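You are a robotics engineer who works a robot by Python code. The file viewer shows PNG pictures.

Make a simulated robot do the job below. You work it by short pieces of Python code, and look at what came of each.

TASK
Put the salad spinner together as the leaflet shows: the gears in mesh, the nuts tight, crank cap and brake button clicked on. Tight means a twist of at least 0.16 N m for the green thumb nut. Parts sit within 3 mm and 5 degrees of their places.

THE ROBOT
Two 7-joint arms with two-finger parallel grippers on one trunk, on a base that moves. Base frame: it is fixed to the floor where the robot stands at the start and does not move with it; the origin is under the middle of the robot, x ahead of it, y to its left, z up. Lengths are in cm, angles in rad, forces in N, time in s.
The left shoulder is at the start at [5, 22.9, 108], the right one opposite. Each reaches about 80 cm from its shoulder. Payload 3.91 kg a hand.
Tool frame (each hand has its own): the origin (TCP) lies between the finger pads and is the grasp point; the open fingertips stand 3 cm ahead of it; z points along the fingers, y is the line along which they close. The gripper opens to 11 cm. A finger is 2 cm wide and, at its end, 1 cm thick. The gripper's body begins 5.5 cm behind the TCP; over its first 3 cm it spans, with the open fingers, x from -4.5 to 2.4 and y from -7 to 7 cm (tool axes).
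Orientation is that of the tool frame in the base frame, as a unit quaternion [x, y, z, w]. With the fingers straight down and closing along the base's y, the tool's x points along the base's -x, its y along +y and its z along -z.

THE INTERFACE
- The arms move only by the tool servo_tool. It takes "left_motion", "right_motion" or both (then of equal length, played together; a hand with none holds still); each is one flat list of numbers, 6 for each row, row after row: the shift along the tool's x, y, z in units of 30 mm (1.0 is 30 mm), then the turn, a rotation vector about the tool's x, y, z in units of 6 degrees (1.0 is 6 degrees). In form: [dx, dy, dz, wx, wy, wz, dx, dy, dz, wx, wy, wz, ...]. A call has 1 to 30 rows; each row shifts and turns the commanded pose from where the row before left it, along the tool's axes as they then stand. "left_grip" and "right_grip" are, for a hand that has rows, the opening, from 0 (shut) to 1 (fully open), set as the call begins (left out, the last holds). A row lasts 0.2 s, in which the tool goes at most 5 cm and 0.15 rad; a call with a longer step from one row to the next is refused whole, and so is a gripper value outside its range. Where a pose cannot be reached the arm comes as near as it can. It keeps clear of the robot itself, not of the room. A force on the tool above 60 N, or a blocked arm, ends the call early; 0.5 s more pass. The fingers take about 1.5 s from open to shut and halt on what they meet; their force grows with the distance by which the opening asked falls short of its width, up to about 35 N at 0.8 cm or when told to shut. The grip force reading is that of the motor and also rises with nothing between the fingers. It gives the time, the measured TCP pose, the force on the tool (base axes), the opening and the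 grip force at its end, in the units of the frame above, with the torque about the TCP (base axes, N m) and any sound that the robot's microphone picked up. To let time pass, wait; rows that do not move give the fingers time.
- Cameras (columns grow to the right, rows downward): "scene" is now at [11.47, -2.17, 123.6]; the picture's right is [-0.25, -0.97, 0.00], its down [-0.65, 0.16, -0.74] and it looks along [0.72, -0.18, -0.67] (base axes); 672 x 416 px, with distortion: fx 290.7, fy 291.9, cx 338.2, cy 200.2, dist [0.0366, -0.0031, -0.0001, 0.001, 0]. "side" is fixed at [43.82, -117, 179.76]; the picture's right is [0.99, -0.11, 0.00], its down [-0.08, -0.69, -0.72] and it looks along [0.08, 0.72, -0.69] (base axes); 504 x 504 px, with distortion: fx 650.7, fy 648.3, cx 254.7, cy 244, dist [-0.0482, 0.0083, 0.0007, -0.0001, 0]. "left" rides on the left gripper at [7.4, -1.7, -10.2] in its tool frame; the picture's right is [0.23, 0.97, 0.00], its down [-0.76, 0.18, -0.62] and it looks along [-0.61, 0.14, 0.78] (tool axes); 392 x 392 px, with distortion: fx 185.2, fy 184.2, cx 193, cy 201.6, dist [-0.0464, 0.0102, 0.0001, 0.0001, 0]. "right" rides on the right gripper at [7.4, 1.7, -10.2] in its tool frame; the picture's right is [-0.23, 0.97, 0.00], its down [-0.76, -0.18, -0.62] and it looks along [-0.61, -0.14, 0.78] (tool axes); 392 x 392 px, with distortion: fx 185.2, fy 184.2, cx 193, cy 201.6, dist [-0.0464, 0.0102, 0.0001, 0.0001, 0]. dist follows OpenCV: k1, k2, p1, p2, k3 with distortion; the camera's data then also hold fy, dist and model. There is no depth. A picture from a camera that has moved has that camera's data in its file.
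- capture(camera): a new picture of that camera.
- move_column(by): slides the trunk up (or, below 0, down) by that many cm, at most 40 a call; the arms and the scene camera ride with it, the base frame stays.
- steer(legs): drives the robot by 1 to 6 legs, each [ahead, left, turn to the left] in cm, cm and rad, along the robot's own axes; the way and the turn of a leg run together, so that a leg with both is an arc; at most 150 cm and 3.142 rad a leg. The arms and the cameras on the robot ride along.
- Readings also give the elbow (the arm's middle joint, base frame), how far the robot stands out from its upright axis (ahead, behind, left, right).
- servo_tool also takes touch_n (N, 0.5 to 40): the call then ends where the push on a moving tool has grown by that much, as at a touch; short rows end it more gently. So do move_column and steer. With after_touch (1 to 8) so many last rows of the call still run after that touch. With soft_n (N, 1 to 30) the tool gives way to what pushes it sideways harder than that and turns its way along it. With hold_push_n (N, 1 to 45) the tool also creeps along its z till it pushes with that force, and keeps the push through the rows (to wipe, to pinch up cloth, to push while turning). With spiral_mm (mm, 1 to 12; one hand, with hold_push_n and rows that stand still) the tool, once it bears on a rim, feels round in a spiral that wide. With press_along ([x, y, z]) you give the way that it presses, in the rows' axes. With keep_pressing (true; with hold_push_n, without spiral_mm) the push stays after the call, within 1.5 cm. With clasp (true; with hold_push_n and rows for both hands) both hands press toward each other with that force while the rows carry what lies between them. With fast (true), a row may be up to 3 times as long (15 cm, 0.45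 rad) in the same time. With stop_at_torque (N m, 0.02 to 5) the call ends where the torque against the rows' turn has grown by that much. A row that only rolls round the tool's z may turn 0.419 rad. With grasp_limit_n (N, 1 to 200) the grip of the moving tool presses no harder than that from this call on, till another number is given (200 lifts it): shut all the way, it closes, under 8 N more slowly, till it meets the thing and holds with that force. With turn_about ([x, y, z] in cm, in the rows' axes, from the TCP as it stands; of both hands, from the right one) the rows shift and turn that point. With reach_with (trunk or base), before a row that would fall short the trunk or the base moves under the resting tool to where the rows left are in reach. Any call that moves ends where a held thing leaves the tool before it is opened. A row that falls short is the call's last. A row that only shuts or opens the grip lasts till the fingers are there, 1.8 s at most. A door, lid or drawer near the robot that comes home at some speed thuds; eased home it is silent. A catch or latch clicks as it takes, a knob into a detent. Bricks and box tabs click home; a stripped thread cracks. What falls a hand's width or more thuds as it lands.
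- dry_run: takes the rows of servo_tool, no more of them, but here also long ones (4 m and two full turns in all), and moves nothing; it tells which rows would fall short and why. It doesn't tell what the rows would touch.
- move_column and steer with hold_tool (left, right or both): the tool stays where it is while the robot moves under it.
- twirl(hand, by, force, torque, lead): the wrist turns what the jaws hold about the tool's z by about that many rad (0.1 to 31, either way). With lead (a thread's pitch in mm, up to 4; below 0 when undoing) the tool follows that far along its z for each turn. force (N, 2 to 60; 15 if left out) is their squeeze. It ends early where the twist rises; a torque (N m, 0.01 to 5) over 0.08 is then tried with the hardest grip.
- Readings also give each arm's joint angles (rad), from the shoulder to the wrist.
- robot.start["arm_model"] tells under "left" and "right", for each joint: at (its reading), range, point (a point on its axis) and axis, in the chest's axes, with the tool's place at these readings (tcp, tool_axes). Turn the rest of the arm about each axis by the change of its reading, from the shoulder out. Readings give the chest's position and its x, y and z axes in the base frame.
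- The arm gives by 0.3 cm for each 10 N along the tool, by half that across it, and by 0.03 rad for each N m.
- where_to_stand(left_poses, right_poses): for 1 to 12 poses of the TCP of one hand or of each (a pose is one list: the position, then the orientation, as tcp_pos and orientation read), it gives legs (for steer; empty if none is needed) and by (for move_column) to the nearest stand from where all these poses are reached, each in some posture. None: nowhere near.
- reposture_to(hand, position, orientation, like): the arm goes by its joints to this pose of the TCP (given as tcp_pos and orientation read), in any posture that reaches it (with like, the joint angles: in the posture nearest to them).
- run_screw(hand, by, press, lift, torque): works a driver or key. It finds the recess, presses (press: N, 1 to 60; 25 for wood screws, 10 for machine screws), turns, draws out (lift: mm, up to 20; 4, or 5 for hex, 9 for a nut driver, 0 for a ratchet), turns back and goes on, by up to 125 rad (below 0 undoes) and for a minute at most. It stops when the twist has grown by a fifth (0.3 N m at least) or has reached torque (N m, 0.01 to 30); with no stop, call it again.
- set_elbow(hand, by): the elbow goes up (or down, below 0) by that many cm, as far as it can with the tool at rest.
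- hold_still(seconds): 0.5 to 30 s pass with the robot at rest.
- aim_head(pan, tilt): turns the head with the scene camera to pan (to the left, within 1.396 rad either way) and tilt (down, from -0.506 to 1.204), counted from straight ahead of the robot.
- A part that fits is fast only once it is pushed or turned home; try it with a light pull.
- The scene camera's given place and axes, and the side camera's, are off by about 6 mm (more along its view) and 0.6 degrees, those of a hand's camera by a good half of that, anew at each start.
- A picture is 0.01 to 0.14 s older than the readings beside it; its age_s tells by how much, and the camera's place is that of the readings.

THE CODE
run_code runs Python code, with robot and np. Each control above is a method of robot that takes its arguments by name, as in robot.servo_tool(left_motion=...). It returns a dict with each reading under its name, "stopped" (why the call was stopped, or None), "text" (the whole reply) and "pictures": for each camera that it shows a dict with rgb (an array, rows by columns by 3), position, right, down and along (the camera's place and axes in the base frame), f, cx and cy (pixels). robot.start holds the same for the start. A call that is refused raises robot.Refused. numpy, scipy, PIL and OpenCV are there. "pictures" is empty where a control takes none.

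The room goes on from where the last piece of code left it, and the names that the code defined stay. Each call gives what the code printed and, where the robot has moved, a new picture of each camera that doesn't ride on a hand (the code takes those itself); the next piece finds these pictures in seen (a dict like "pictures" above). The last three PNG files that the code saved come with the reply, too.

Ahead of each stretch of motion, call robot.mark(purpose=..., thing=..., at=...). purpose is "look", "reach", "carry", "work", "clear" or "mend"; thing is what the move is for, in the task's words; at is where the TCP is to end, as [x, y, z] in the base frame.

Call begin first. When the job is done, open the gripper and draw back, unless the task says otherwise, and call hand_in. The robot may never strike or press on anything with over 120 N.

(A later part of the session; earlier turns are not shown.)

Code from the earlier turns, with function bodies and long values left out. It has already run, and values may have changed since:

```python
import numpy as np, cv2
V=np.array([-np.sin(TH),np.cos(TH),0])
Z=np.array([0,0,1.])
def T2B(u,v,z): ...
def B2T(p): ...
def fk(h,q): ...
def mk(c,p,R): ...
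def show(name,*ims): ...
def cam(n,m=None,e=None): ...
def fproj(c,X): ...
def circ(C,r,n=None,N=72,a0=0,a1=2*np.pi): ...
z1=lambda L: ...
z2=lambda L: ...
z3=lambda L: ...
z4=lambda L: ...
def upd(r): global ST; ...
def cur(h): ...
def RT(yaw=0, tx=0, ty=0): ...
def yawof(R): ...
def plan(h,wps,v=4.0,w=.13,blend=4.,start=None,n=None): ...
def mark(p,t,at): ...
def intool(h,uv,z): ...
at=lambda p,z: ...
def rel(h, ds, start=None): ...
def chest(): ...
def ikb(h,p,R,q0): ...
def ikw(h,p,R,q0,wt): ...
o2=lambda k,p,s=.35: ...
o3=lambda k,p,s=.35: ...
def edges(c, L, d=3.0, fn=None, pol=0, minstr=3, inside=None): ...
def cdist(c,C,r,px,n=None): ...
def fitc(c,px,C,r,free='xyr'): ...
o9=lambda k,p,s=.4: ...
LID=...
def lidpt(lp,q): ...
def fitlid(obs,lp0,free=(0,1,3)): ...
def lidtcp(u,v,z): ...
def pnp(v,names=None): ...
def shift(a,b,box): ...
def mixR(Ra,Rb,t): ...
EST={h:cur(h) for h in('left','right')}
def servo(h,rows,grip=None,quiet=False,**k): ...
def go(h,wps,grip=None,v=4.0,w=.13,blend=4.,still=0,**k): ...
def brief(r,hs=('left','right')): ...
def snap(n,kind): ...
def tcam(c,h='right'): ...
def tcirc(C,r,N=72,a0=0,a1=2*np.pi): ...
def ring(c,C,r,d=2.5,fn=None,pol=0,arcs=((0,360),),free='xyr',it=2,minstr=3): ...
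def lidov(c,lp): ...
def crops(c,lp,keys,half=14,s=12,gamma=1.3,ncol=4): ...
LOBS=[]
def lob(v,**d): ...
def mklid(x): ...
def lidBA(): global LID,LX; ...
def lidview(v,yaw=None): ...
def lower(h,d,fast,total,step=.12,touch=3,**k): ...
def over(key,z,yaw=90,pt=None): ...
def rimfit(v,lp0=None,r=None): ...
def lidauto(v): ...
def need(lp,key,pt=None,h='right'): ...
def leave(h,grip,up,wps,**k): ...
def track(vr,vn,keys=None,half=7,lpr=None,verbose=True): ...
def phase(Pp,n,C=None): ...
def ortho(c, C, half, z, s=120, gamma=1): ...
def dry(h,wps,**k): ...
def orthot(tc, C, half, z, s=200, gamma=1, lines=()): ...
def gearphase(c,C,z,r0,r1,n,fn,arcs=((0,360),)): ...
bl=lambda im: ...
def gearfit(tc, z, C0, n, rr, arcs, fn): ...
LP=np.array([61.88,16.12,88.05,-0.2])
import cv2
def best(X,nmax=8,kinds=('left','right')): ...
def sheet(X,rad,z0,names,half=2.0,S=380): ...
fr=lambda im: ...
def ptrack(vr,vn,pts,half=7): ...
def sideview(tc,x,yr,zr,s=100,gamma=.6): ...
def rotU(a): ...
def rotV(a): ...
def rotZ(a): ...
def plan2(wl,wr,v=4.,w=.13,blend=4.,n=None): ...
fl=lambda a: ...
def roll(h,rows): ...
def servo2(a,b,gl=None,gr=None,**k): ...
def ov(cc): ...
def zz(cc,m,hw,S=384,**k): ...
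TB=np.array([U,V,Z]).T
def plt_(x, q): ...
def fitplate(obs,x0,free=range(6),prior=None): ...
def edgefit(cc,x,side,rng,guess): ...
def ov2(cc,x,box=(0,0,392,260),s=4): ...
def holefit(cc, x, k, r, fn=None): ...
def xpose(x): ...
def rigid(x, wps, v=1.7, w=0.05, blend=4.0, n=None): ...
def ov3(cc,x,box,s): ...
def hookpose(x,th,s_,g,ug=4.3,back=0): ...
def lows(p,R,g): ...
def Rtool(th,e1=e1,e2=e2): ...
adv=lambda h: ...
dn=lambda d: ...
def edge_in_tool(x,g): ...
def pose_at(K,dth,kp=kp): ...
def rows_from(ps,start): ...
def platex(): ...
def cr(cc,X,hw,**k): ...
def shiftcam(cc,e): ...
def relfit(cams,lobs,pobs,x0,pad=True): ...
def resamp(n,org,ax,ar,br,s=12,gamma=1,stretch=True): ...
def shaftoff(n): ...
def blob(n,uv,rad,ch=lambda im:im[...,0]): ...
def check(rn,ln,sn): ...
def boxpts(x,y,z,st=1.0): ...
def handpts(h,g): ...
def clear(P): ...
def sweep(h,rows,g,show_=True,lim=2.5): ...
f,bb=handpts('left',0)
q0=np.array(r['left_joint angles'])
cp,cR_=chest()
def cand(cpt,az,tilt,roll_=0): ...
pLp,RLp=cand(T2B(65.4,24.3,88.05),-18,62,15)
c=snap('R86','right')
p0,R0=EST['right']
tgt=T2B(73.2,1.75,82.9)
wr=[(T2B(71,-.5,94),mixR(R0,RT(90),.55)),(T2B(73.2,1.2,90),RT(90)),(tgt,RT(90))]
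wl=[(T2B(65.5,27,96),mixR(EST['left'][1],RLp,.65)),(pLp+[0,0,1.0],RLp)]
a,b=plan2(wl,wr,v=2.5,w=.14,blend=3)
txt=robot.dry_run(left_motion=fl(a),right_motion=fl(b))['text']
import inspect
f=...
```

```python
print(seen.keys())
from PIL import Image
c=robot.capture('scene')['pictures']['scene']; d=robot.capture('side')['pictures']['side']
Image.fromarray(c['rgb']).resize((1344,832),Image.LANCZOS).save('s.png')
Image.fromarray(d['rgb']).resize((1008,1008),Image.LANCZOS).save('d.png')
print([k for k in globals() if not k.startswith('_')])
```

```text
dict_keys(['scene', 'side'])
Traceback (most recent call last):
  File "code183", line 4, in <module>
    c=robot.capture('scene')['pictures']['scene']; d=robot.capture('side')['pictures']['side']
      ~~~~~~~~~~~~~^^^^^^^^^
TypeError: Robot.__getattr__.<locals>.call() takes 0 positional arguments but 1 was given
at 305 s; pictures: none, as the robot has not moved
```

```python
c=robot.capture(camera='scene')['pictures']['scene']; d=robot.capture(camera='side')['pictures']['side']
Image.fromarray(c['rgb']).resize((1344,832),Image.LANCZOS).save('s.png')
Image.fromarray(d['rgb']).resize((1008,1008),Image.LANCZOS).save('d.png')
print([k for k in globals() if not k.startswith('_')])
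```

```text
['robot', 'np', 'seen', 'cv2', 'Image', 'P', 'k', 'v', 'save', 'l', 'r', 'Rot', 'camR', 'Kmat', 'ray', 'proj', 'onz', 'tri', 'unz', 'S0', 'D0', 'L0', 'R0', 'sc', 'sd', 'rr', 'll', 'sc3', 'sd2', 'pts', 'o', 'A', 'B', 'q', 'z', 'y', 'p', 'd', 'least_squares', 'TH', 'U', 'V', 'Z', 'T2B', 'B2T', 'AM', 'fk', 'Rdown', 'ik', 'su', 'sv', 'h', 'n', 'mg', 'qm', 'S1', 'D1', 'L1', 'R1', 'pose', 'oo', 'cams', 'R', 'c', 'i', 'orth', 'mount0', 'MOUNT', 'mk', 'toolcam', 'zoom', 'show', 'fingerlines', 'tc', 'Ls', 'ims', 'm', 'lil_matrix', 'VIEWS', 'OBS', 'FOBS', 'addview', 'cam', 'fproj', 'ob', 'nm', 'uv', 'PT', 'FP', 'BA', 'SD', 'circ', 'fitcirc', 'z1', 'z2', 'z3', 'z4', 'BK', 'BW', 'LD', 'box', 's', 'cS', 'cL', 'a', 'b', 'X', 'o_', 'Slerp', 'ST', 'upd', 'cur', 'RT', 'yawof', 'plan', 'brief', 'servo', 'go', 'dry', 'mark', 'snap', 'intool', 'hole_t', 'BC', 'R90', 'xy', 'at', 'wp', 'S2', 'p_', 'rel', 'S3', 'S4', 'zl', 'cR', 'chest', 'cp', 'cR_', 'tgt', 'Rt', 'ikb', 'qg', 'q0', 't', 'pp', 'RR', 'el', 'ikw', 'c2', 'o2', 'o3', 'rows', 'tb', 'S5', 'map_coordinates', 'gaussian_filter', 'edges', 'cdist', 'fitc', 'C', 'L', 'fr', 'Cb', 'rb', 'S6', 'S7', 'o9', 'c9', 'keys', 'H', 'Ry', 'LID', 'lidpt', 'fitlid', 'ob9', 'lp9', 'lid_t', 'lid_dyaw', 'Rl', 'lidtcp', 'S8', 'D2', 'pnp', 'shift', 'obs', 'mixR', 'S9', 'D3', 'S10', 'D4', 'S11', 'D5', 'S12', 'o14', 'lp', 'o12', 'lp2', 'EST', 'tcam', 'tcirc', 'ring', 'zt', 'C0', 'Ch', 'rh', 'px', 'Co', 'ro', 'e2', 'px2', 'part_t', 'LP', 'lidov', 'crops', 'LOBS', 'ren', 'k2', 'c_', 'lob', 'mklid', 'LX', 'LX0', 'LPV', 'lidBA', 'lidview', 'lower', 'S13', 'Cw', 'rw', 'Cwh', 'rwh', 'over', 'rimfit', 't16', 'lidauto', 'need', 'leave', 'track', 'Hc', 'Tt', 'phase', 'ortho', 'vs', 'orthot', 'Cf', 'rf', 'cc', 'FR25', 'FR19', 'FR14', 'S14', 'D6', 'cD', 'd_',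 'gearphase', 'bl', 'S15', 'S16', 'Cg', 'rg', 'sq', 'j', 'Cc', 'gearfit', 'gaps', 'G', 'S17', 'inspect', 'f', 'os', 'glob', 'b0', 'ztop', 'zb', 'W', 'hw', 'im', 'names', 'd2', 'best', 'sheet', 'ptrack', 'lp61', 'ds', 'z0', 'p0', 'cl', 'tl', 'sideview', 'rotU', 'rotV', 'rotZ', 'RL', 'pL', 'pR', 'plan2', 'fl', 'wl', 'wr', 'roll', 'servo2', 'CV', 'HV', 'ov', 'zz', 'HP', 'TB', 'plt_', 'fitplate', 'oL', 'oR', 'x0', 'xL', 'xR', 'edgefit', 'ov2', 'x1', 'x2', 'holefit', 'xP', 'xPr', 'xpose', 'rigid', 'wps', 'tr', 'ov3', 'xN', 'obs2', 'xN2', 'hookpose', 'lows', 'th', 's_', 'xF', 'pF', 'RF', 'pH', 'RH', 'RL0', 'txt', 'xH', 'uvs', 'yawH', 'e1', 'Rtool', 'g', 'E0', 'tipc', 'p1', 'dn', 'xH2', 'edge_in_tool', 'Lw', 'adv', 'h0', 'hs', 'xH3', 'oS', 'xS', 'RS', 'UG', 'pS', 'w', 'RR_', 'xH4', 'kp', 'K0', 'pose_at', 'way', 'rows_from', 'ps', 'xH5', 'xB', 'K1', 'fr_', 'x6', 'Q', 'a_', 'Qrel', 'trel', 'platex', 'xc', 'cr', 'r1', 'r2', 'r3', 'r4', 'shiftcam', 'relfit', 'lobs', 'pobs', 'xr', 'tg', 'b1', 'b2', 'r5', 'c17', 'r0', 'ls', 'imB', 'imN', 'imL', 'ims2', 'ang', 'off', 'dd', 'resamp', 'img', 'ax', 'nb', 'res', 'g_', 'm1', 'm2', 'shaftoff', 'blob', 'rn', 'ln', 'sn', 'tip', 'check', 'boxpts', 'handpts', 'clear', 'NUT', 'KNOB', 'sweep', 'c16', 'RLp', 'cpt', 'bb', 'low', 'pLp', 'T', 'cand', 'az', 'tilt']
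at 305 s; pictures: s.png, d.png
```

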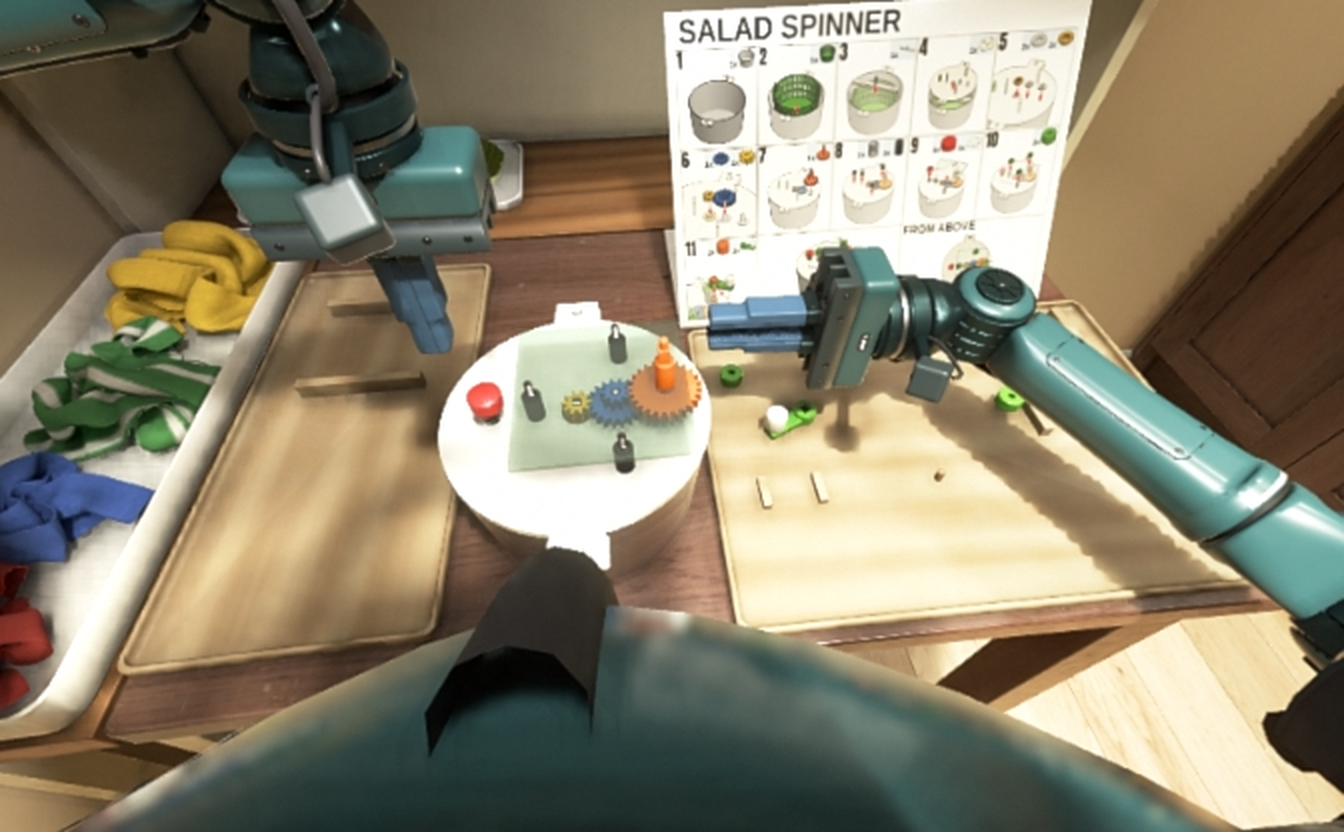

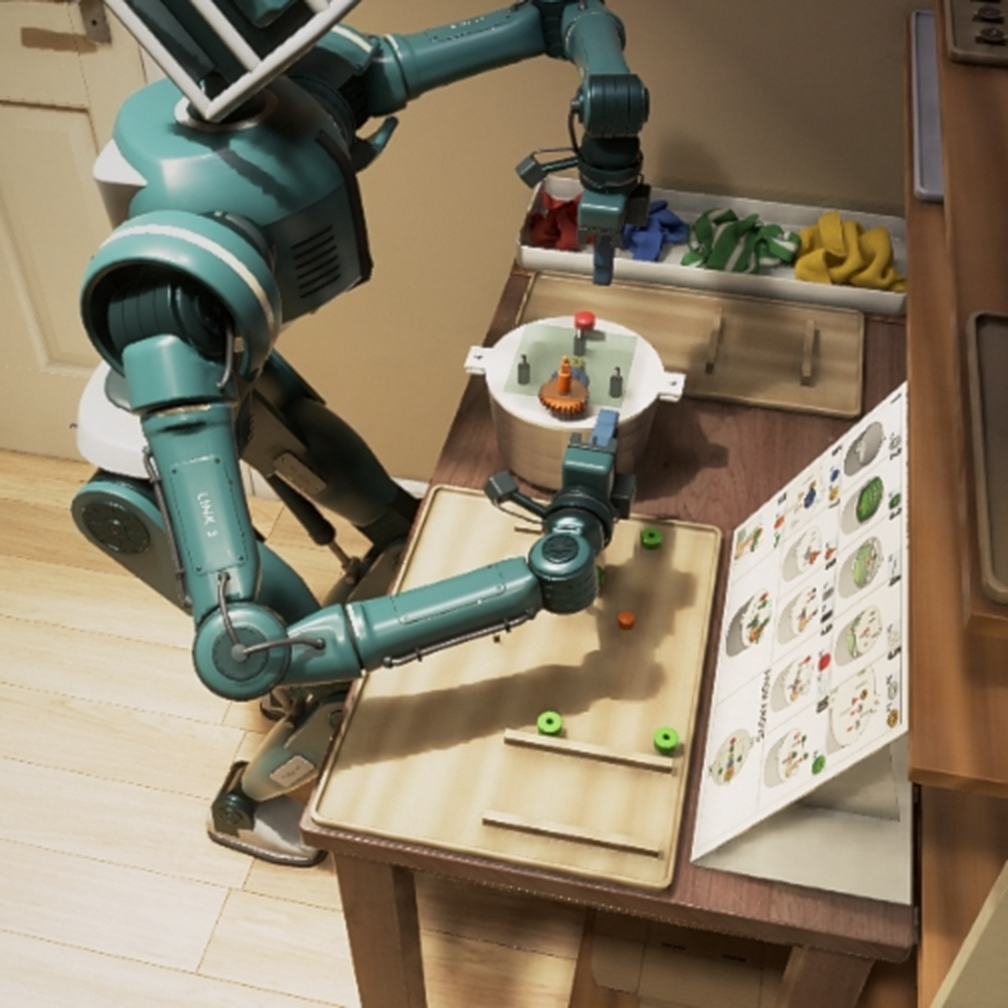

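```python
for h,rows_ in (('left',a),('right',b)):
    ps_=roll(h,rows_)
    print(h,type(ps_),len(ps_))
    try:
        for p_,R_ in ps_: print(np.round(B2T(p_),1), np.round(B2T(R_[:,2]),2), np.round(B2T(p_+R_[:,2]*3),1))
    except Exception as e: print(e, ps_)
print(B2T(pLp),B2T(tgt))
```

```text
left <class 'numpy.ndarray'> 20
too many values to unpack (expected 2) [[63.395 24.644 97.537]
 [63.575 24.845 97.406]
 [63.755 25.046 97.275]
 [63.934 25.247 97.144]
 [64.114 25.448 97.013]
 [64.293 25.649 96.882]
 [64.472 25.849 96.749]
 [64.637 26.032 96.601]
 [64.787 26.196 96.433]
 [64.922 26.339 96.247]
 [65.041 26.463 96.041]
 [65.144 26.567 95.817]
 [65.251 26.668 95.511]
 [65.366 26.763 94.999]
 [65.427 26.789 94.421]
 [65.434 26.746 93.777]
 [65.414 26.669 93.099]
 [65.394 26.591 92.421]
 [65.376 26.522 91.811]
 [65.368 26.491 91.54 ]]
right <class 'numpy.ndarray'> 20
too many values to unpack (expected 2) [[67.468  2.48  90.529]
 [67.897  2.118 90.95 ]
 [68.325  1.757 91.371]
 [68.753  1.396 91.792]
 [69.181  1.034 92.213]
 [69.599  0.708 92.578]
 [69.996  0.447 92.84 ]
 [70.374  0.251 92.998]
 [70.732  0.121 93.052]
 [71.117  0.052 92.987]
 [71.491  0.072 92.773]
 [71.837  0.186 92.411]
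 [72.153  0.391 91.902]
 [72.432  0.612 91.316]
 [72.667  0.81  90.693]
 [72.86   0.983 90.03 ]
 [73.139  1.288 88.366]
 [73.2    1.51  85.993]
 [73.2    1.676 83.852]
 [73.2    1.75  82.9  ]]
[65.368 26.491 90.54 ] [73.2   1.75 82.9 ]
at 305 s; pictures: none, as the robot has not moved
```

```python
mark('reach','green thumb nut',tgt)
r=servo2(a,b,gr=3.3)
print(r['stopped']); print(r['text'][:1500])
snap('R87','right'); snap('L31','left')
c=cam('R87'); 
show('a.png',c['rgb'] if 'rgb' in c else c['im'], cam('L31')['rgb'])
```

```text
left est [65.36 26.51 91.55] meas-pred [-0.04  0.08  0.02]
right est [73.2   1.77 82.92] meas-pred [0.01 0.06 0.06]
left uvz [65.33 26.57 91.56] yaw -10.4 zdir [-0.269 -0.837] F [-0.1 -0.7 -0.3] T [ 0.01 -0.03  0.03] w 0.0 gf 27.1 q [ 1.12  0.94 -1.21  1.68 -0.79  1.25 -2.66]
right uvz [73.21  1.81 82.96] yaw 90.1 zdir [-0.     0.003] F [-1.1 -0.3 -0.3] T [-0.02 -0.01  0.01] w 3.3 gf 0.0 q [ 1.25  0.49 -1.31  1.53  1.28 -1.66 -0.58]
  t 309.7 []
None
time: 309.7
left_tcp_pos: [70.38, 4.53, 91.56]
left_orientation: [0.157, 0.845, -0.461, -0.222]
left_wrist_force: [-0.3, -0.6, -0.3]
left_torque: [0.0, -0.03, 0.03]
left_grip_width: 0.0
left_gripper_force: 27.1
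left_joint angles: [1.124, 0.937, -1.206, 1.684, -0.794, 1.25, -2.665]
left_elbow: [62.88, 42.57, 100.29]
right_tcp_pos: [70.02, -21.45, 82.96]
right_orientation: [-0.585, 0.811, 0.001, 0.001]
right_wrist_force: [-1.1, 0.1, -0.3]
right_torque: [-0.02, 0.0, 0.01]
right_grip_width: 3.3
right_gripper_force: 0.0
right_joint angles: [1.248, 0.49, -1.311, 1.532, 1.283, -1.658, -0.576]
right_elbow: [45.34, -38.68, 99.84]
left joints allow a turn about the tool's z of: [0.349, -6.283]
right joints allow a turn about the tool's z of: [3.665, -2.443]
trunk travel left (down, up): [-30.3, 20.0]
robot x, y, heading: [26.34, 5.32, -0.321]
stands out: [55.6, 29.5, 53.7, 42.6]
chest position: [26.1, 5.18, 108.29]
chest axes: [[0.9499, -0.3125, 0.0], [0.3125, 0.9499, 0.0], [0.0, 0.0, 1.0]]
head pan, tilt: [-0.119, 0.878]
at 310 s; pictures: scene, side, a.png
```

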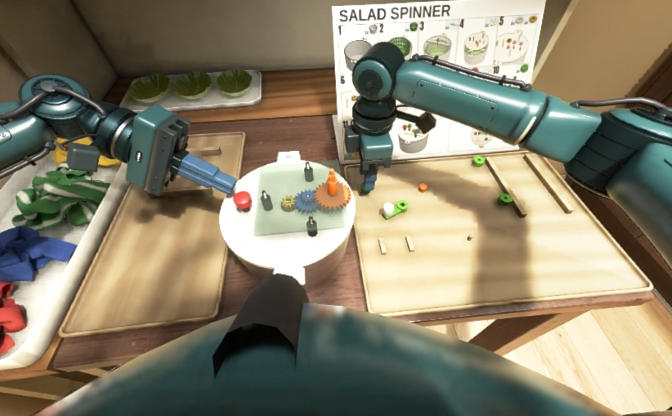

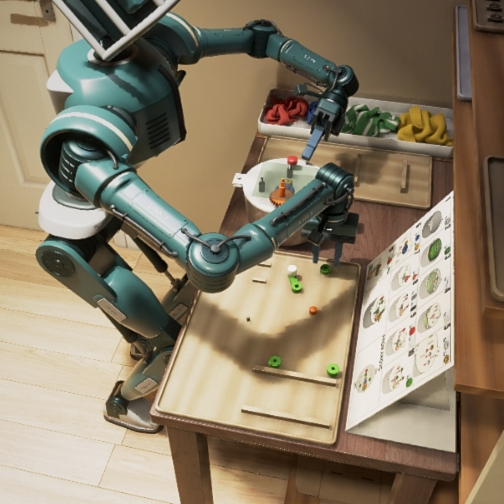

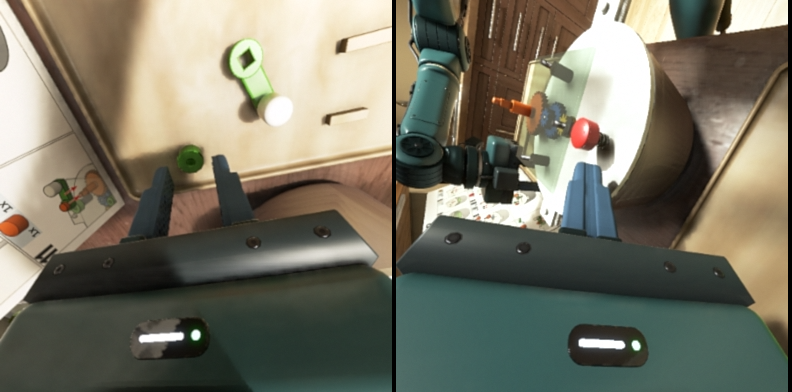

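```python
c=cam('R87'); cl=cam('L31')
print(c.keys())
im=cv2.resize(cl['rgb'],None,fx=3,fy=3,interpolation=cv2.INTER_CUBIC)
def drawc(im,c_,C,r_,col,s=3):
    P_=circ(C,r_)
    uv=np.array([fproj(c_,p) for p in P_])
    for u_,v_ in uv: cv2.circle(im,(int((u_+.5)*s),int((v_+.5)*s)),2,col,-1)
for r_,z_,col in ((10,76.2,(255,0,0)),(9,76.2,(0,255,0)),(10,88.05,(0,0,255))):
    drawc(im,cl,T2B(np.array([LP[0],LP[1],z_])),r_,col)
Image.fromarray(im).save('l.png')
o1=ortho(c,T2B(np.array([73.2,1.75,78.0])),2.5,78.0,s=120,gamma=1.3)
show('a.png',o1)
```

```text
dict_keys(['f', 'fy', 'cx', 'cy', 'dist', 'rgb', 'position', 'right', 'down', 'along'])
Traceback (most recent call last):
  File "code187", line 10, in <module>
    drawc(im,cl,T2B(np.array([LP[0],LP[1],z_])),r_,col)
                ~~~^^^^^^^^^^^^^^^^^^^^^^^^^^^^
TypeError: T2B() missing 2 required positional arguments: 'v' and 'z'
at 310 s; pictures: none, as the robot has not moved
```

```python
im=cv2.resize(cl['rgb'],None,fx=3,fy=3,interpolation=cv2.INTER_CUBIC)
for r_,z_,col in ((10,76.2,(255,0,0)),(9,76.2,(0,255,0)),(10,88.05,(0,0,255))):
    drawc(im,cl,T2B(LP[0],LP[1],z_),r_,col)
Image.fromarray(im).save('l.png')
o1=ortho(c,T2B(73.2,1.75,78.0),2.5,78.0,s=120,gamma=1.3)
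o2=ortho(c,(73.2,1.75),2.5,78.0,s=120,gamma=1.3)
show('a.png',o1,o2)
```

```text
at 310 s; pictures: l.png, a.png
```

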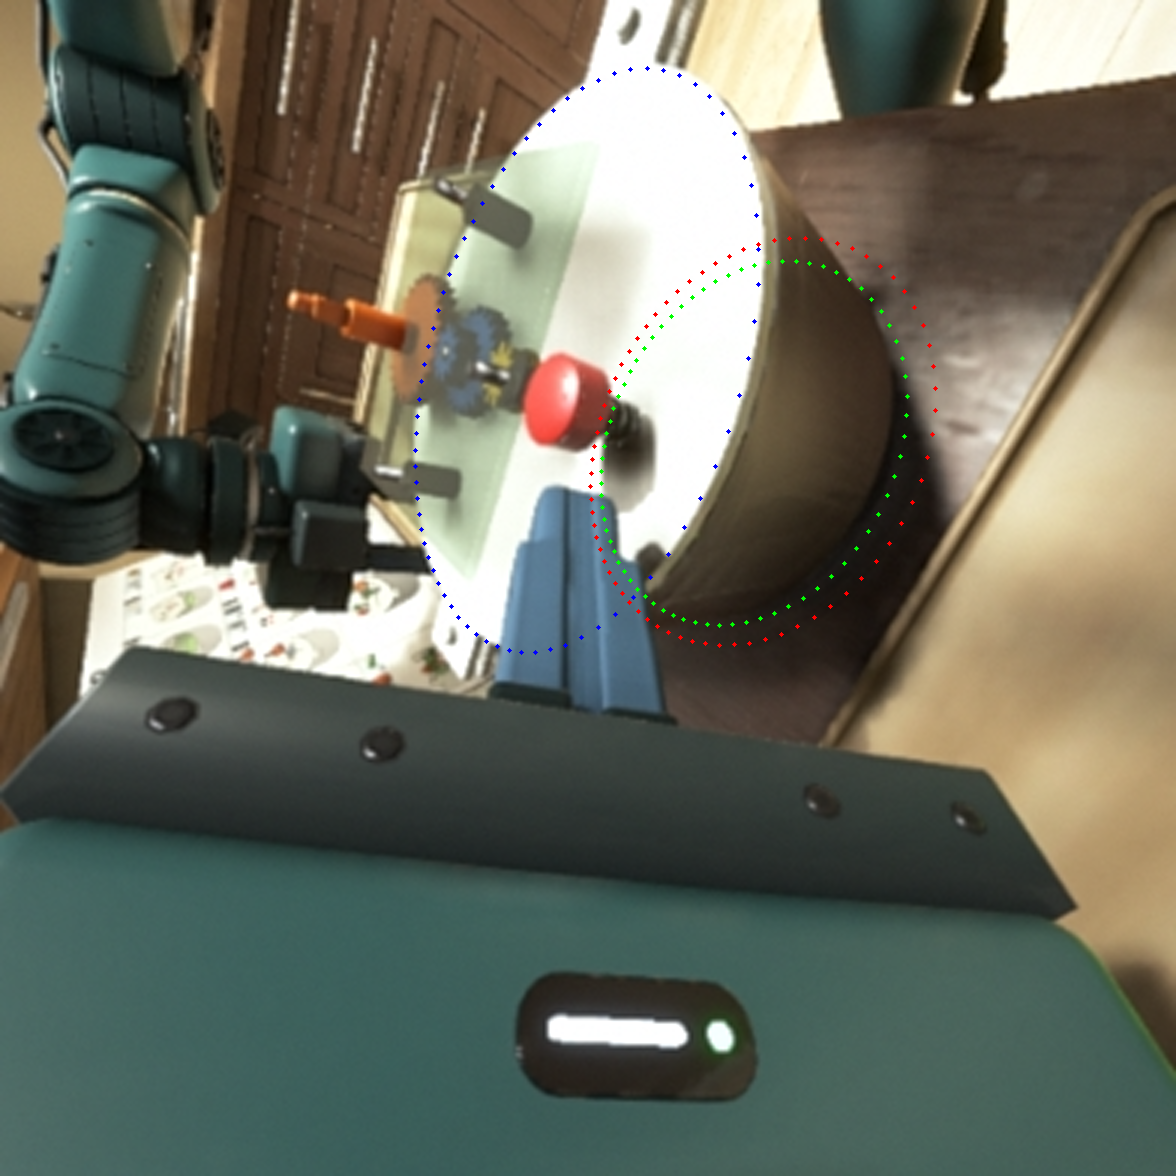

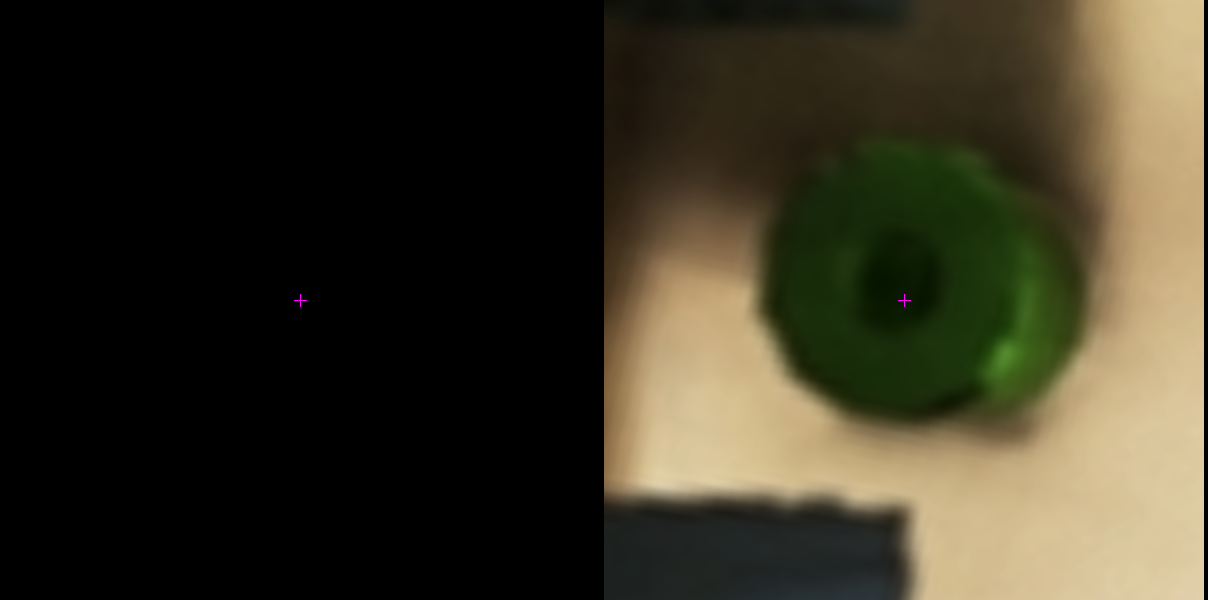

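```python
mark('work','salad spinner lid (hold it steady)',pLp)
pl,Rl_=cur('left')
pa=(Rl_.T@(-Z)).tolist()
r=robot.servo_tool(left_motion=[0.0]*(6*8),hold_push_n=9,press_along=pa,keep_pressing=True)
upd(r); EST['left']=cur('left'); brief(r); print(r['stopped']); print(r['text'][:600])
```

```text
left uvz [65.42 26.55 90.35] yaw -10.6 zdir [-0.269 -0.84 ] F [-0.4  0.7  8.6] T [-0.17  0.01 -0.02] w 0.0 gf 27.4 q [ 1.1   0.93 -1.21  1.67 -0.8   1.24 -2.7 ]
right uvz [73.16  1.81 82.92] yaw 90.1 zdir [0.001 0.002] F [-0.2 -0.4  0.6] T [-0.02 -0.03 -0.01] w 3.3 gf 0.0 q [ 1.25  0.49 -1.31  1.53  1.28 -1.66 -0.57]
  t 311.4 []
None
time: 311.4
left_tcp_pos: [70.46, 4.48, 90.35]
left_orientation: [0.158, 0.843, -0.464, -0.222]
left_wrist_force: [-0.2, 0.8, 8.6]
left_mean force: [-0.16, 0.74, 5.2]
left_still pressing with: 9
left_torque: [-0.16, 0.06, -0.02]
left_grip_width: 0.0
left_gripper_force: 27.4
left_joint angles: [1.096, 0.932, -1.206, 1.672, -0.798, 1.243, -2.697]
left_elbow: [62.65, 42.15, 99.8]
right_tcp_pos: [69.97, -21.43, 82.92]
right_orientation: [-0.585, 0.811, 0.0, 0.001]
right_wrist_force: [-0.3, -0.3, 0.6]
right_mean force: [-0.17, -0.04, -0.01]
right_torque: [-0.03, -0.02, -0.01]
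right_grip_width: 3.3
at 311 s; pictures: scene, side
```

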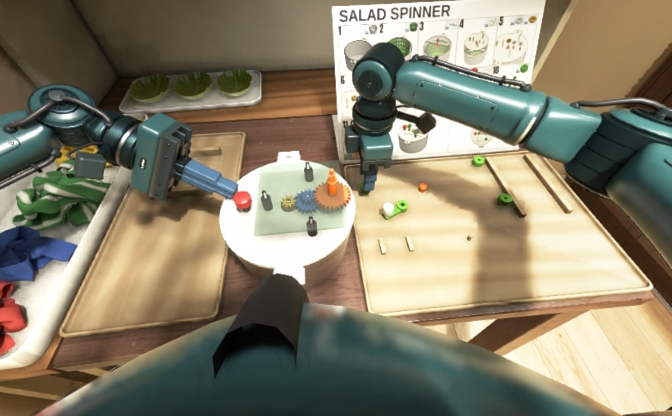

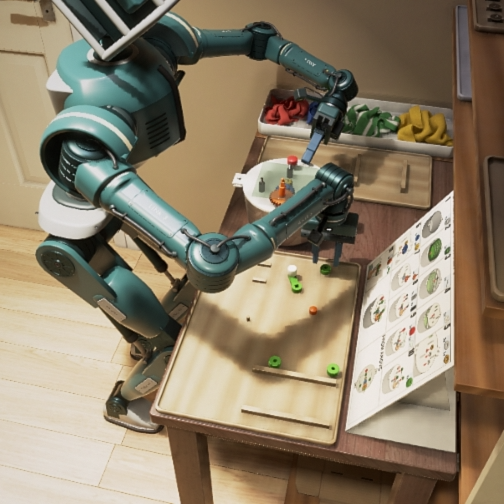

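```python
snap('L32','left')
show('a.png',cam('L31')['rgb'],cam('L32')['rgb'])
print(B2T(EST['right'][0]))
rows=plan('right',[(T2B(73.35,1.78,80.08),RT(90))],v=1.2)
print(np.array(rows).shape)
sweep('right',rows,3.3)
```

```text
[73.203  1.768 82.918]
(4, 6)
0 [73.2  1.8 82.4] fingers {} body {'bowl': 2.6, 'plate': 2.2}
1 [73.3  1.7 81.4] fingers {'tray': 1.8} body {'bowl': 2.7, 'plate': 2.2}
2 [73.4  1.7 80.5] fingers {'tray': 0.9} body {'bowl': 2.7, 'plate': 2.3}
3 [73.4  1.7 80.1] fingers {'tray': 0.5} body {'bowl': 2.7, 'plate': 2.3}
at 311 s; pictures: a.png
```

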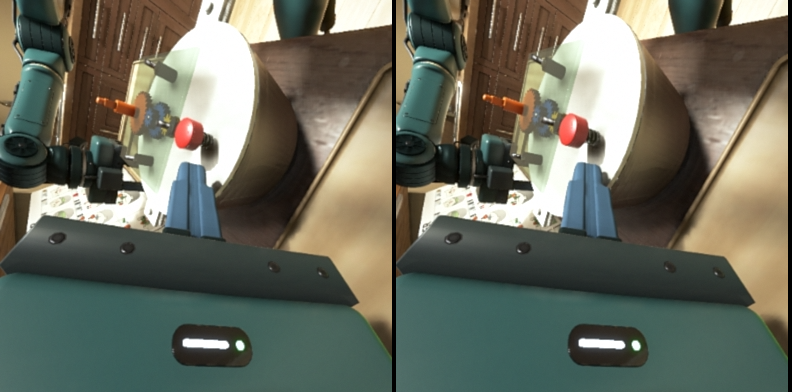

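```python
tg=T2B(73.35,1.80,80.08)
mark('reach','green thumb nut',tg)
r=go('right',[(tg,RT(90))],v=1.2)
r=servo('right',np.zeros((1,6)),grip=0.0,grasp_limit_n=20)
snap('R88','right')
tc=tcam(cam('R88'))
show('a.png',orthot(tc,(0,0),2.2,2.06,s=150,gamma=1.6),zz(cam('R88'),(190,190),50,S=660))
```

```text
right uvz [73.28  1.81 79.99] yaw 90.1 zdir [0.001 0.002] F [-0.4  0.6  0. ] T [-0.05  0.02  0.02] w 3.3 gf 0.0 q [ 1.2   0.48 -1.33  1.5   1.24 -1.61 -0.6 ]
  t 312.6 []
  est [73.33  1.8  80.05] meas-pred [-0.07  0.01 -0.09]
right uvz [73.29  1.8  80.01] yaw 90.1 zdir [0.001 0.002] F [-0.4  0.2  1.9] T [0.01 0.06 0.01] w 2.27 gf 20.2 q [ 1.2   0.48 -1.33  1.5   1.24 -1.61 -0.6 ]
  t 314.4 []
  est [73.33  1.8  80.05] meas-pred [-0.04 -0.01 -0.04]
at 314 s; pictures: scene, side, a.png
```

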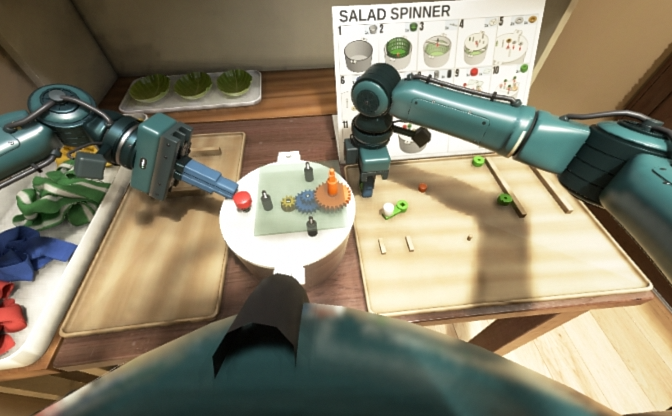

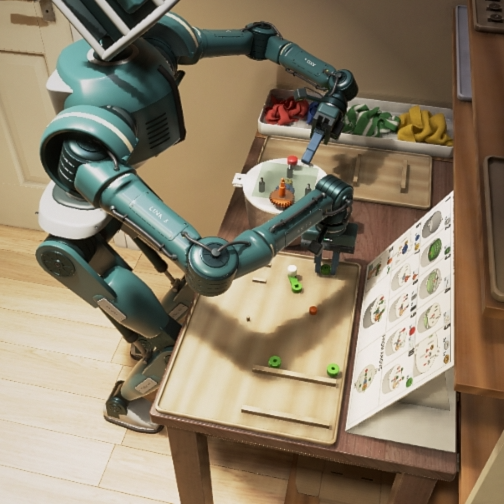

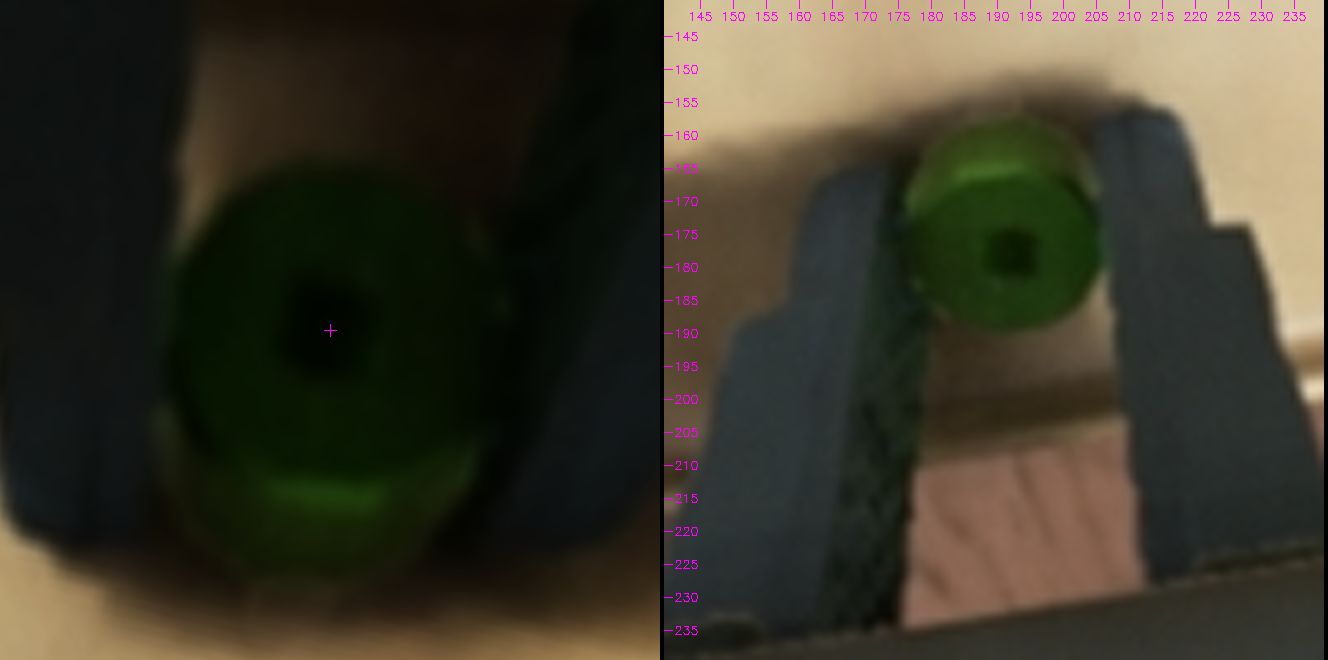

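```python
part_t=np.array([-0.04,-0.02,3.43])
tg=over('postF',91.63+0.55+3.43,90)
print(tg, )
p_t=tg[0] if isinstance(tg,tuple) else tg
print(B2T(p_t))
```

```text
(array([67.64 , -9.077, 95.61 ]), array([[-0.316, -0.949,  0.   ],
       [-0.949,  0.316,  0.   ],
       [ 0.   ,  0.   , -1.   ]]))
[67.036 12.795 95.61 ]
at 314 s; pictures: none, as the robot has not moved
```

```python
p0_,R0_=EST['right']
wps=[(T2B(73.0,2.3,95.0),RT(90)),(T2B(68.5,10.5,96.6),RT(90)),tg]
rows=plan('right',wps,v=3.5,blend=4.0)
sweep('right',rows,2.3,lim=2.0)
print(len(rows))
```

```text
0 [73.3  1.9 81.7] fingers {} body {'bowl': 2.6, 'plate': 2.1}
1 [73.2  2.  85.1] fingers {} body {'plate': 2.0}
2 [73.2  2.1 88.4] fingers {} body {}
3 [73.1  2.2 91.8] fingers {} body {}
4 [72.4  3.6 94.7] fingers {} body {}
5 [70.9  6.3 95.8] fingers {} body {}
6 [69.3  9.2 96.3] fingers {} body {}
7 [67.8 11.8 96.1] fingers {'posts': 1.1} body {}
8 [67.1 12.8 95.6] fingers {'posts': 1.0} body {}
9
at 314 s; pictures: none, as the robot has not moved
```

```python
mark('carry','green thumb nut',tg[0])
r=servo('right',rows)
snap('R89','right'); snap('L33','left')
c=cam('R89')
Image.fromarray(cv2.resize(c['rgb'],None,fx=2.5,fy=2.5,interpolation=cv2.INTER_CUBIC)).save('r.png')
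print(sorted(set((o_[0]) for o_ in LOBS if o_[0] in ('R48','R53','R57'))), [(o_[0],o_[1]) for o_ in LOBS if o_[0] in ('R53',)])
try: crops(c,LP,['postLtip','postNtip','postFtip','shafttip','pinBtip','lugN'])
except Exception as e: print(e)
```

```text
right uvz [67.16 12.87 95.45] yaw 90.1 zdir [-0.002 -0.003] F [-0.8  0.3 -1. ] T [-0.    0.01  0.01] w 2.27 gf 20.7 q [ 1.6   0.26 -1.41  1.59  1.61 -1.74 -0.22]
  t 316.5 []
  est [67.12 12.84 95.59] meas-pred [ 0.06  0.05 -0.2 ]
['R48', 'R53', 'R57'] [('R53', 'postNtip'), ('R53', 'pinBtip'), ('R53', 'postF'), ('R53', 'postN'), ('R53', 'postLtip')]
at 317 s; pictures: scene, side, r.png
```

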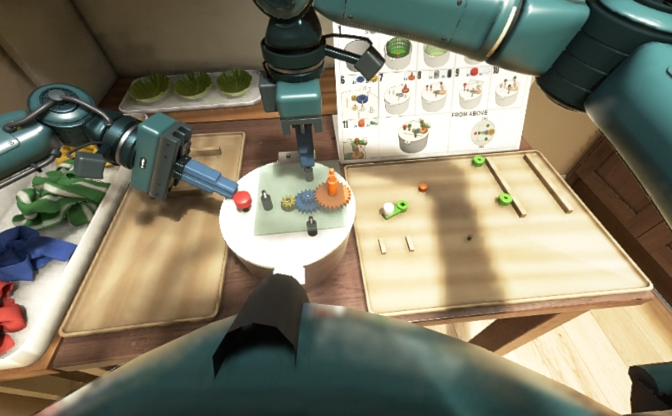

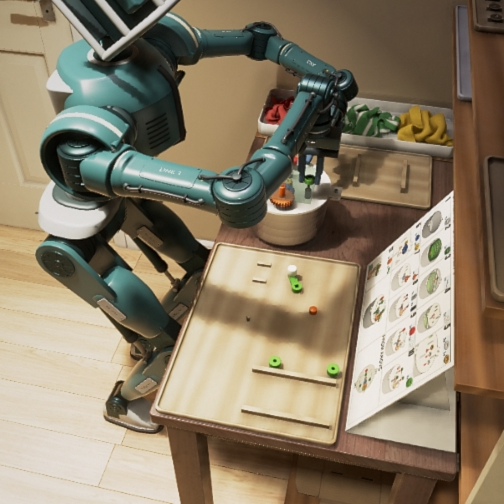

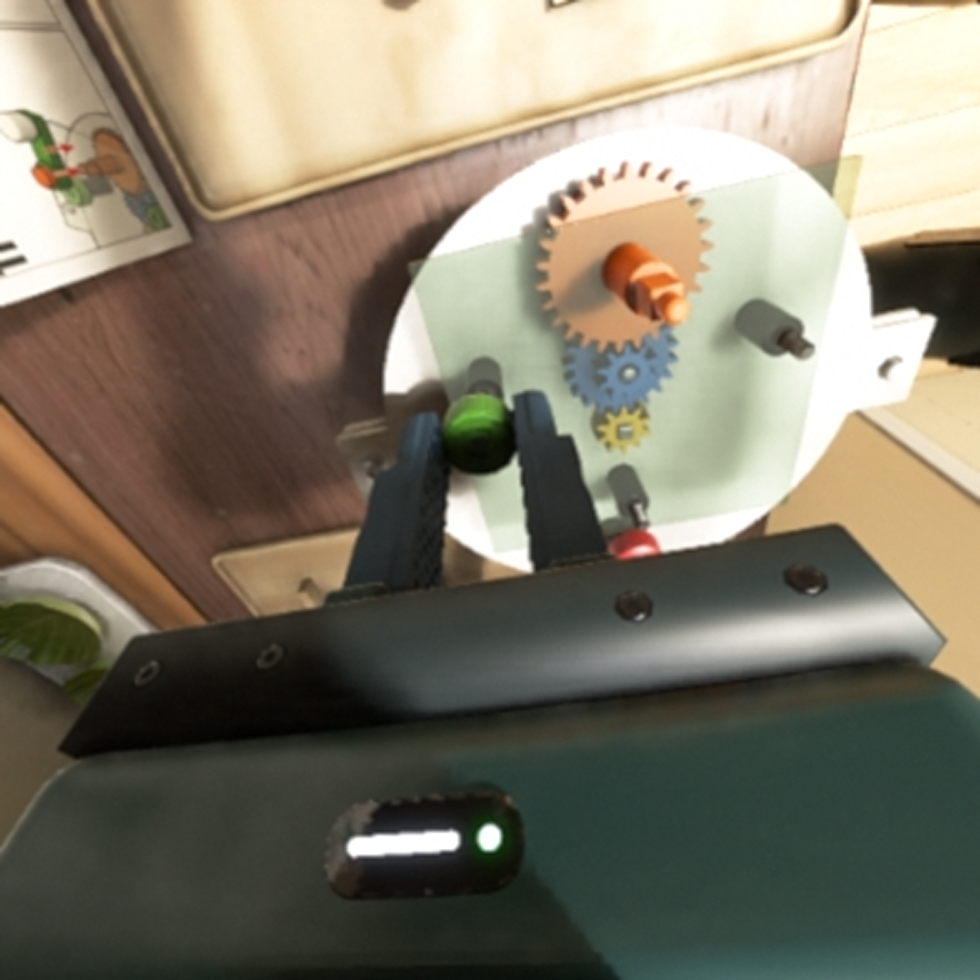

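```python
snap('R90','right'); c=cam('R90'); print(B2T(cur('right')[0]), B2T(EST['right'][0]))
x=crops(c,LP,['postLtip','postNtip','postF','shafttip','pinBtip','postN','postL','lugN'])
print(type(x))
if isinstance(x,np.ndarray): show('a.png',x)
```

```text
[67.157 12.875 95.45 ] [67.116 12.841 95.587]
<class 'numpy.ndarray'>
at 317 s; pictures: a.png
```

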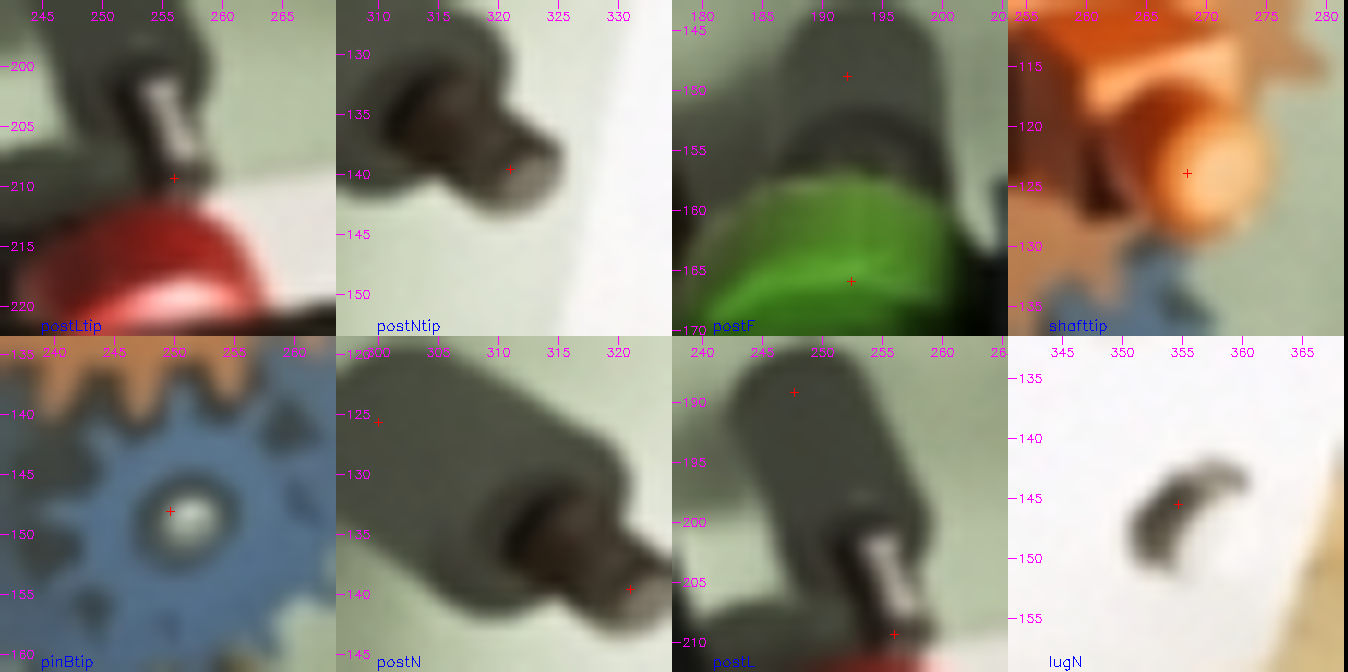

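```python
lob('R90',postNtip=(322.4,140.4),pinBtip=(251.2,148.8),postLtip=(256.6,209.7),shafttip=(270.3,123.8))
lp=lidview('R90'); print(lp)
EST['right']=cur('right')
need(lp,'postF')
lp2=lidview('R90',yaw=-0.2); need(lp2,'postF')
tc=tcam(c)
# postF axis in the tool frame, drawn on the picture
p_,R_=cur('right')
im=cv2.resize(c['rgb'][130:200,160:230],None,fx=12,fy=12,interpolation=cv2.INTER_CUBIC)
im=(255*(im/255.)**0.7).astype(np.uint8)
def dr(P_,col):
    for X in P_:
        u_,v_=fproj(c,X); cv2.circle(im,(int((u_-160+.5)*12),int((v_-130+.5)*12)),1,col,-1)
b0=lidpt(lp,LID['postF'])
for z_,r_ in ((88.05,0.62),(90.3,0.62),(91.63,0.27)):
    dr(circ(at(b0,z_),r_),(255,0,0))
for zt_ in (2.01,3.43):
    dr(circ(p_+R_@np.array([-0.04,-0.02,zt_]),1.13),(255,255,0))
Image.fromarray(im).save('a.png')
```

```text
R90 lid [61.819 16.137 88.103 -0.536] err 0.21
[61.819 16.137 88.103 -0.536]
part [67.17 12.9  92.02] need [-0.194 -0.081 -3.917]
R90 lid [61.819 16.137 88.103 -0.536] err 0.21
part [67.17 12.9  92.02] need [-0.194 -0.081 -3.917]
at 317 s; pictures: a.png
```

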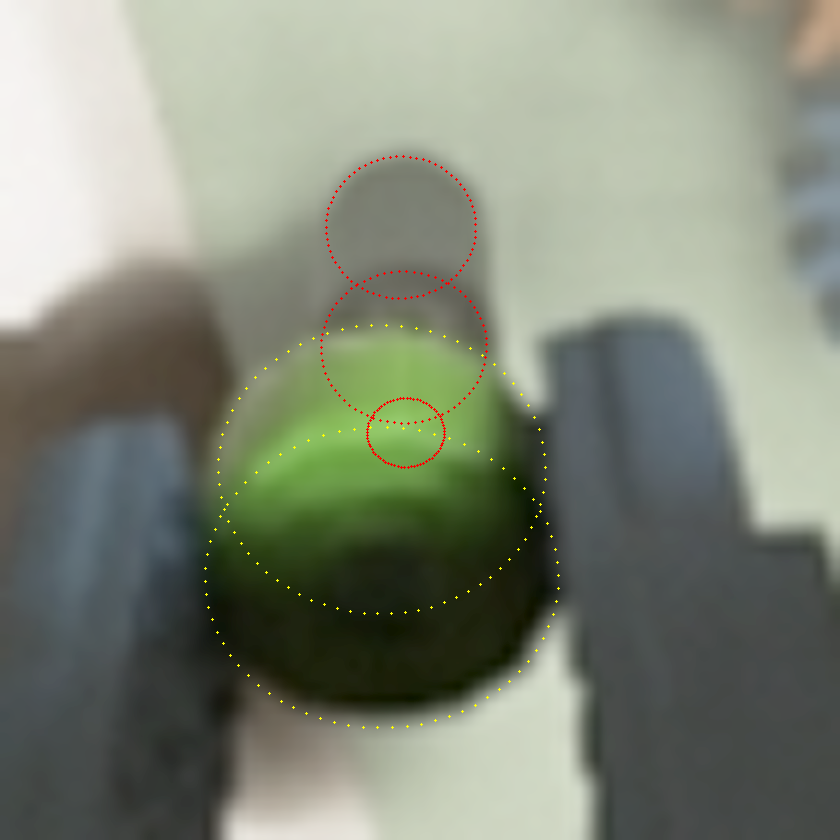

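```python
mark('carry','green thumb nut',T2B(66.94,12.79,94.3))
r=lower('right',(-0.22,-0.08),0.15,1.55,step=0.1,touch=3)
print(r['stopped']); print([l_ for l_ in r['text'].split('\n') if 'left' in l_ and ('force' in l_ or 'press' in l_)])
snap('R91','right'); snap('L34','left')
show('a.png',zz(cam('R91'),(192,170),40,S=600),cr(cam('L34'),lidpt(LP,LID['postFtip']),30))
```

```text
right uvz [66.8  12.68 95.2 ] yaw 90.1 zdir [-0.002 -0.003] F [-0.   0.3 -0.2] T [0. 0. 0.] w 2.27 gf 20.2 q [ 1.59  0.26 -1.41  1.61  1.6  -1.74 -0.22]
  t 318.4 ["stopped in row 7 (right hand): the force on the tool changed by as much as was asked; the commanded pose now lies on the row's line, as far along as the tool got"]
  est [66.8  12.68 95.2 ] meas-pred [-0.14 -0.11  1.3 ]
  went down 0.25
stopped in row 7 (right hand): the force on the tool changed by as much as was asked; the commanded pose now lies on the row's line, as far along as the tool got
['left_wrist_force: [-1.4, 1.0, 8.3]', 'left_still pressing with: 9', 'left_gripper_force: 27.6']
at 318 s; pictures: scene, side, a.png
```

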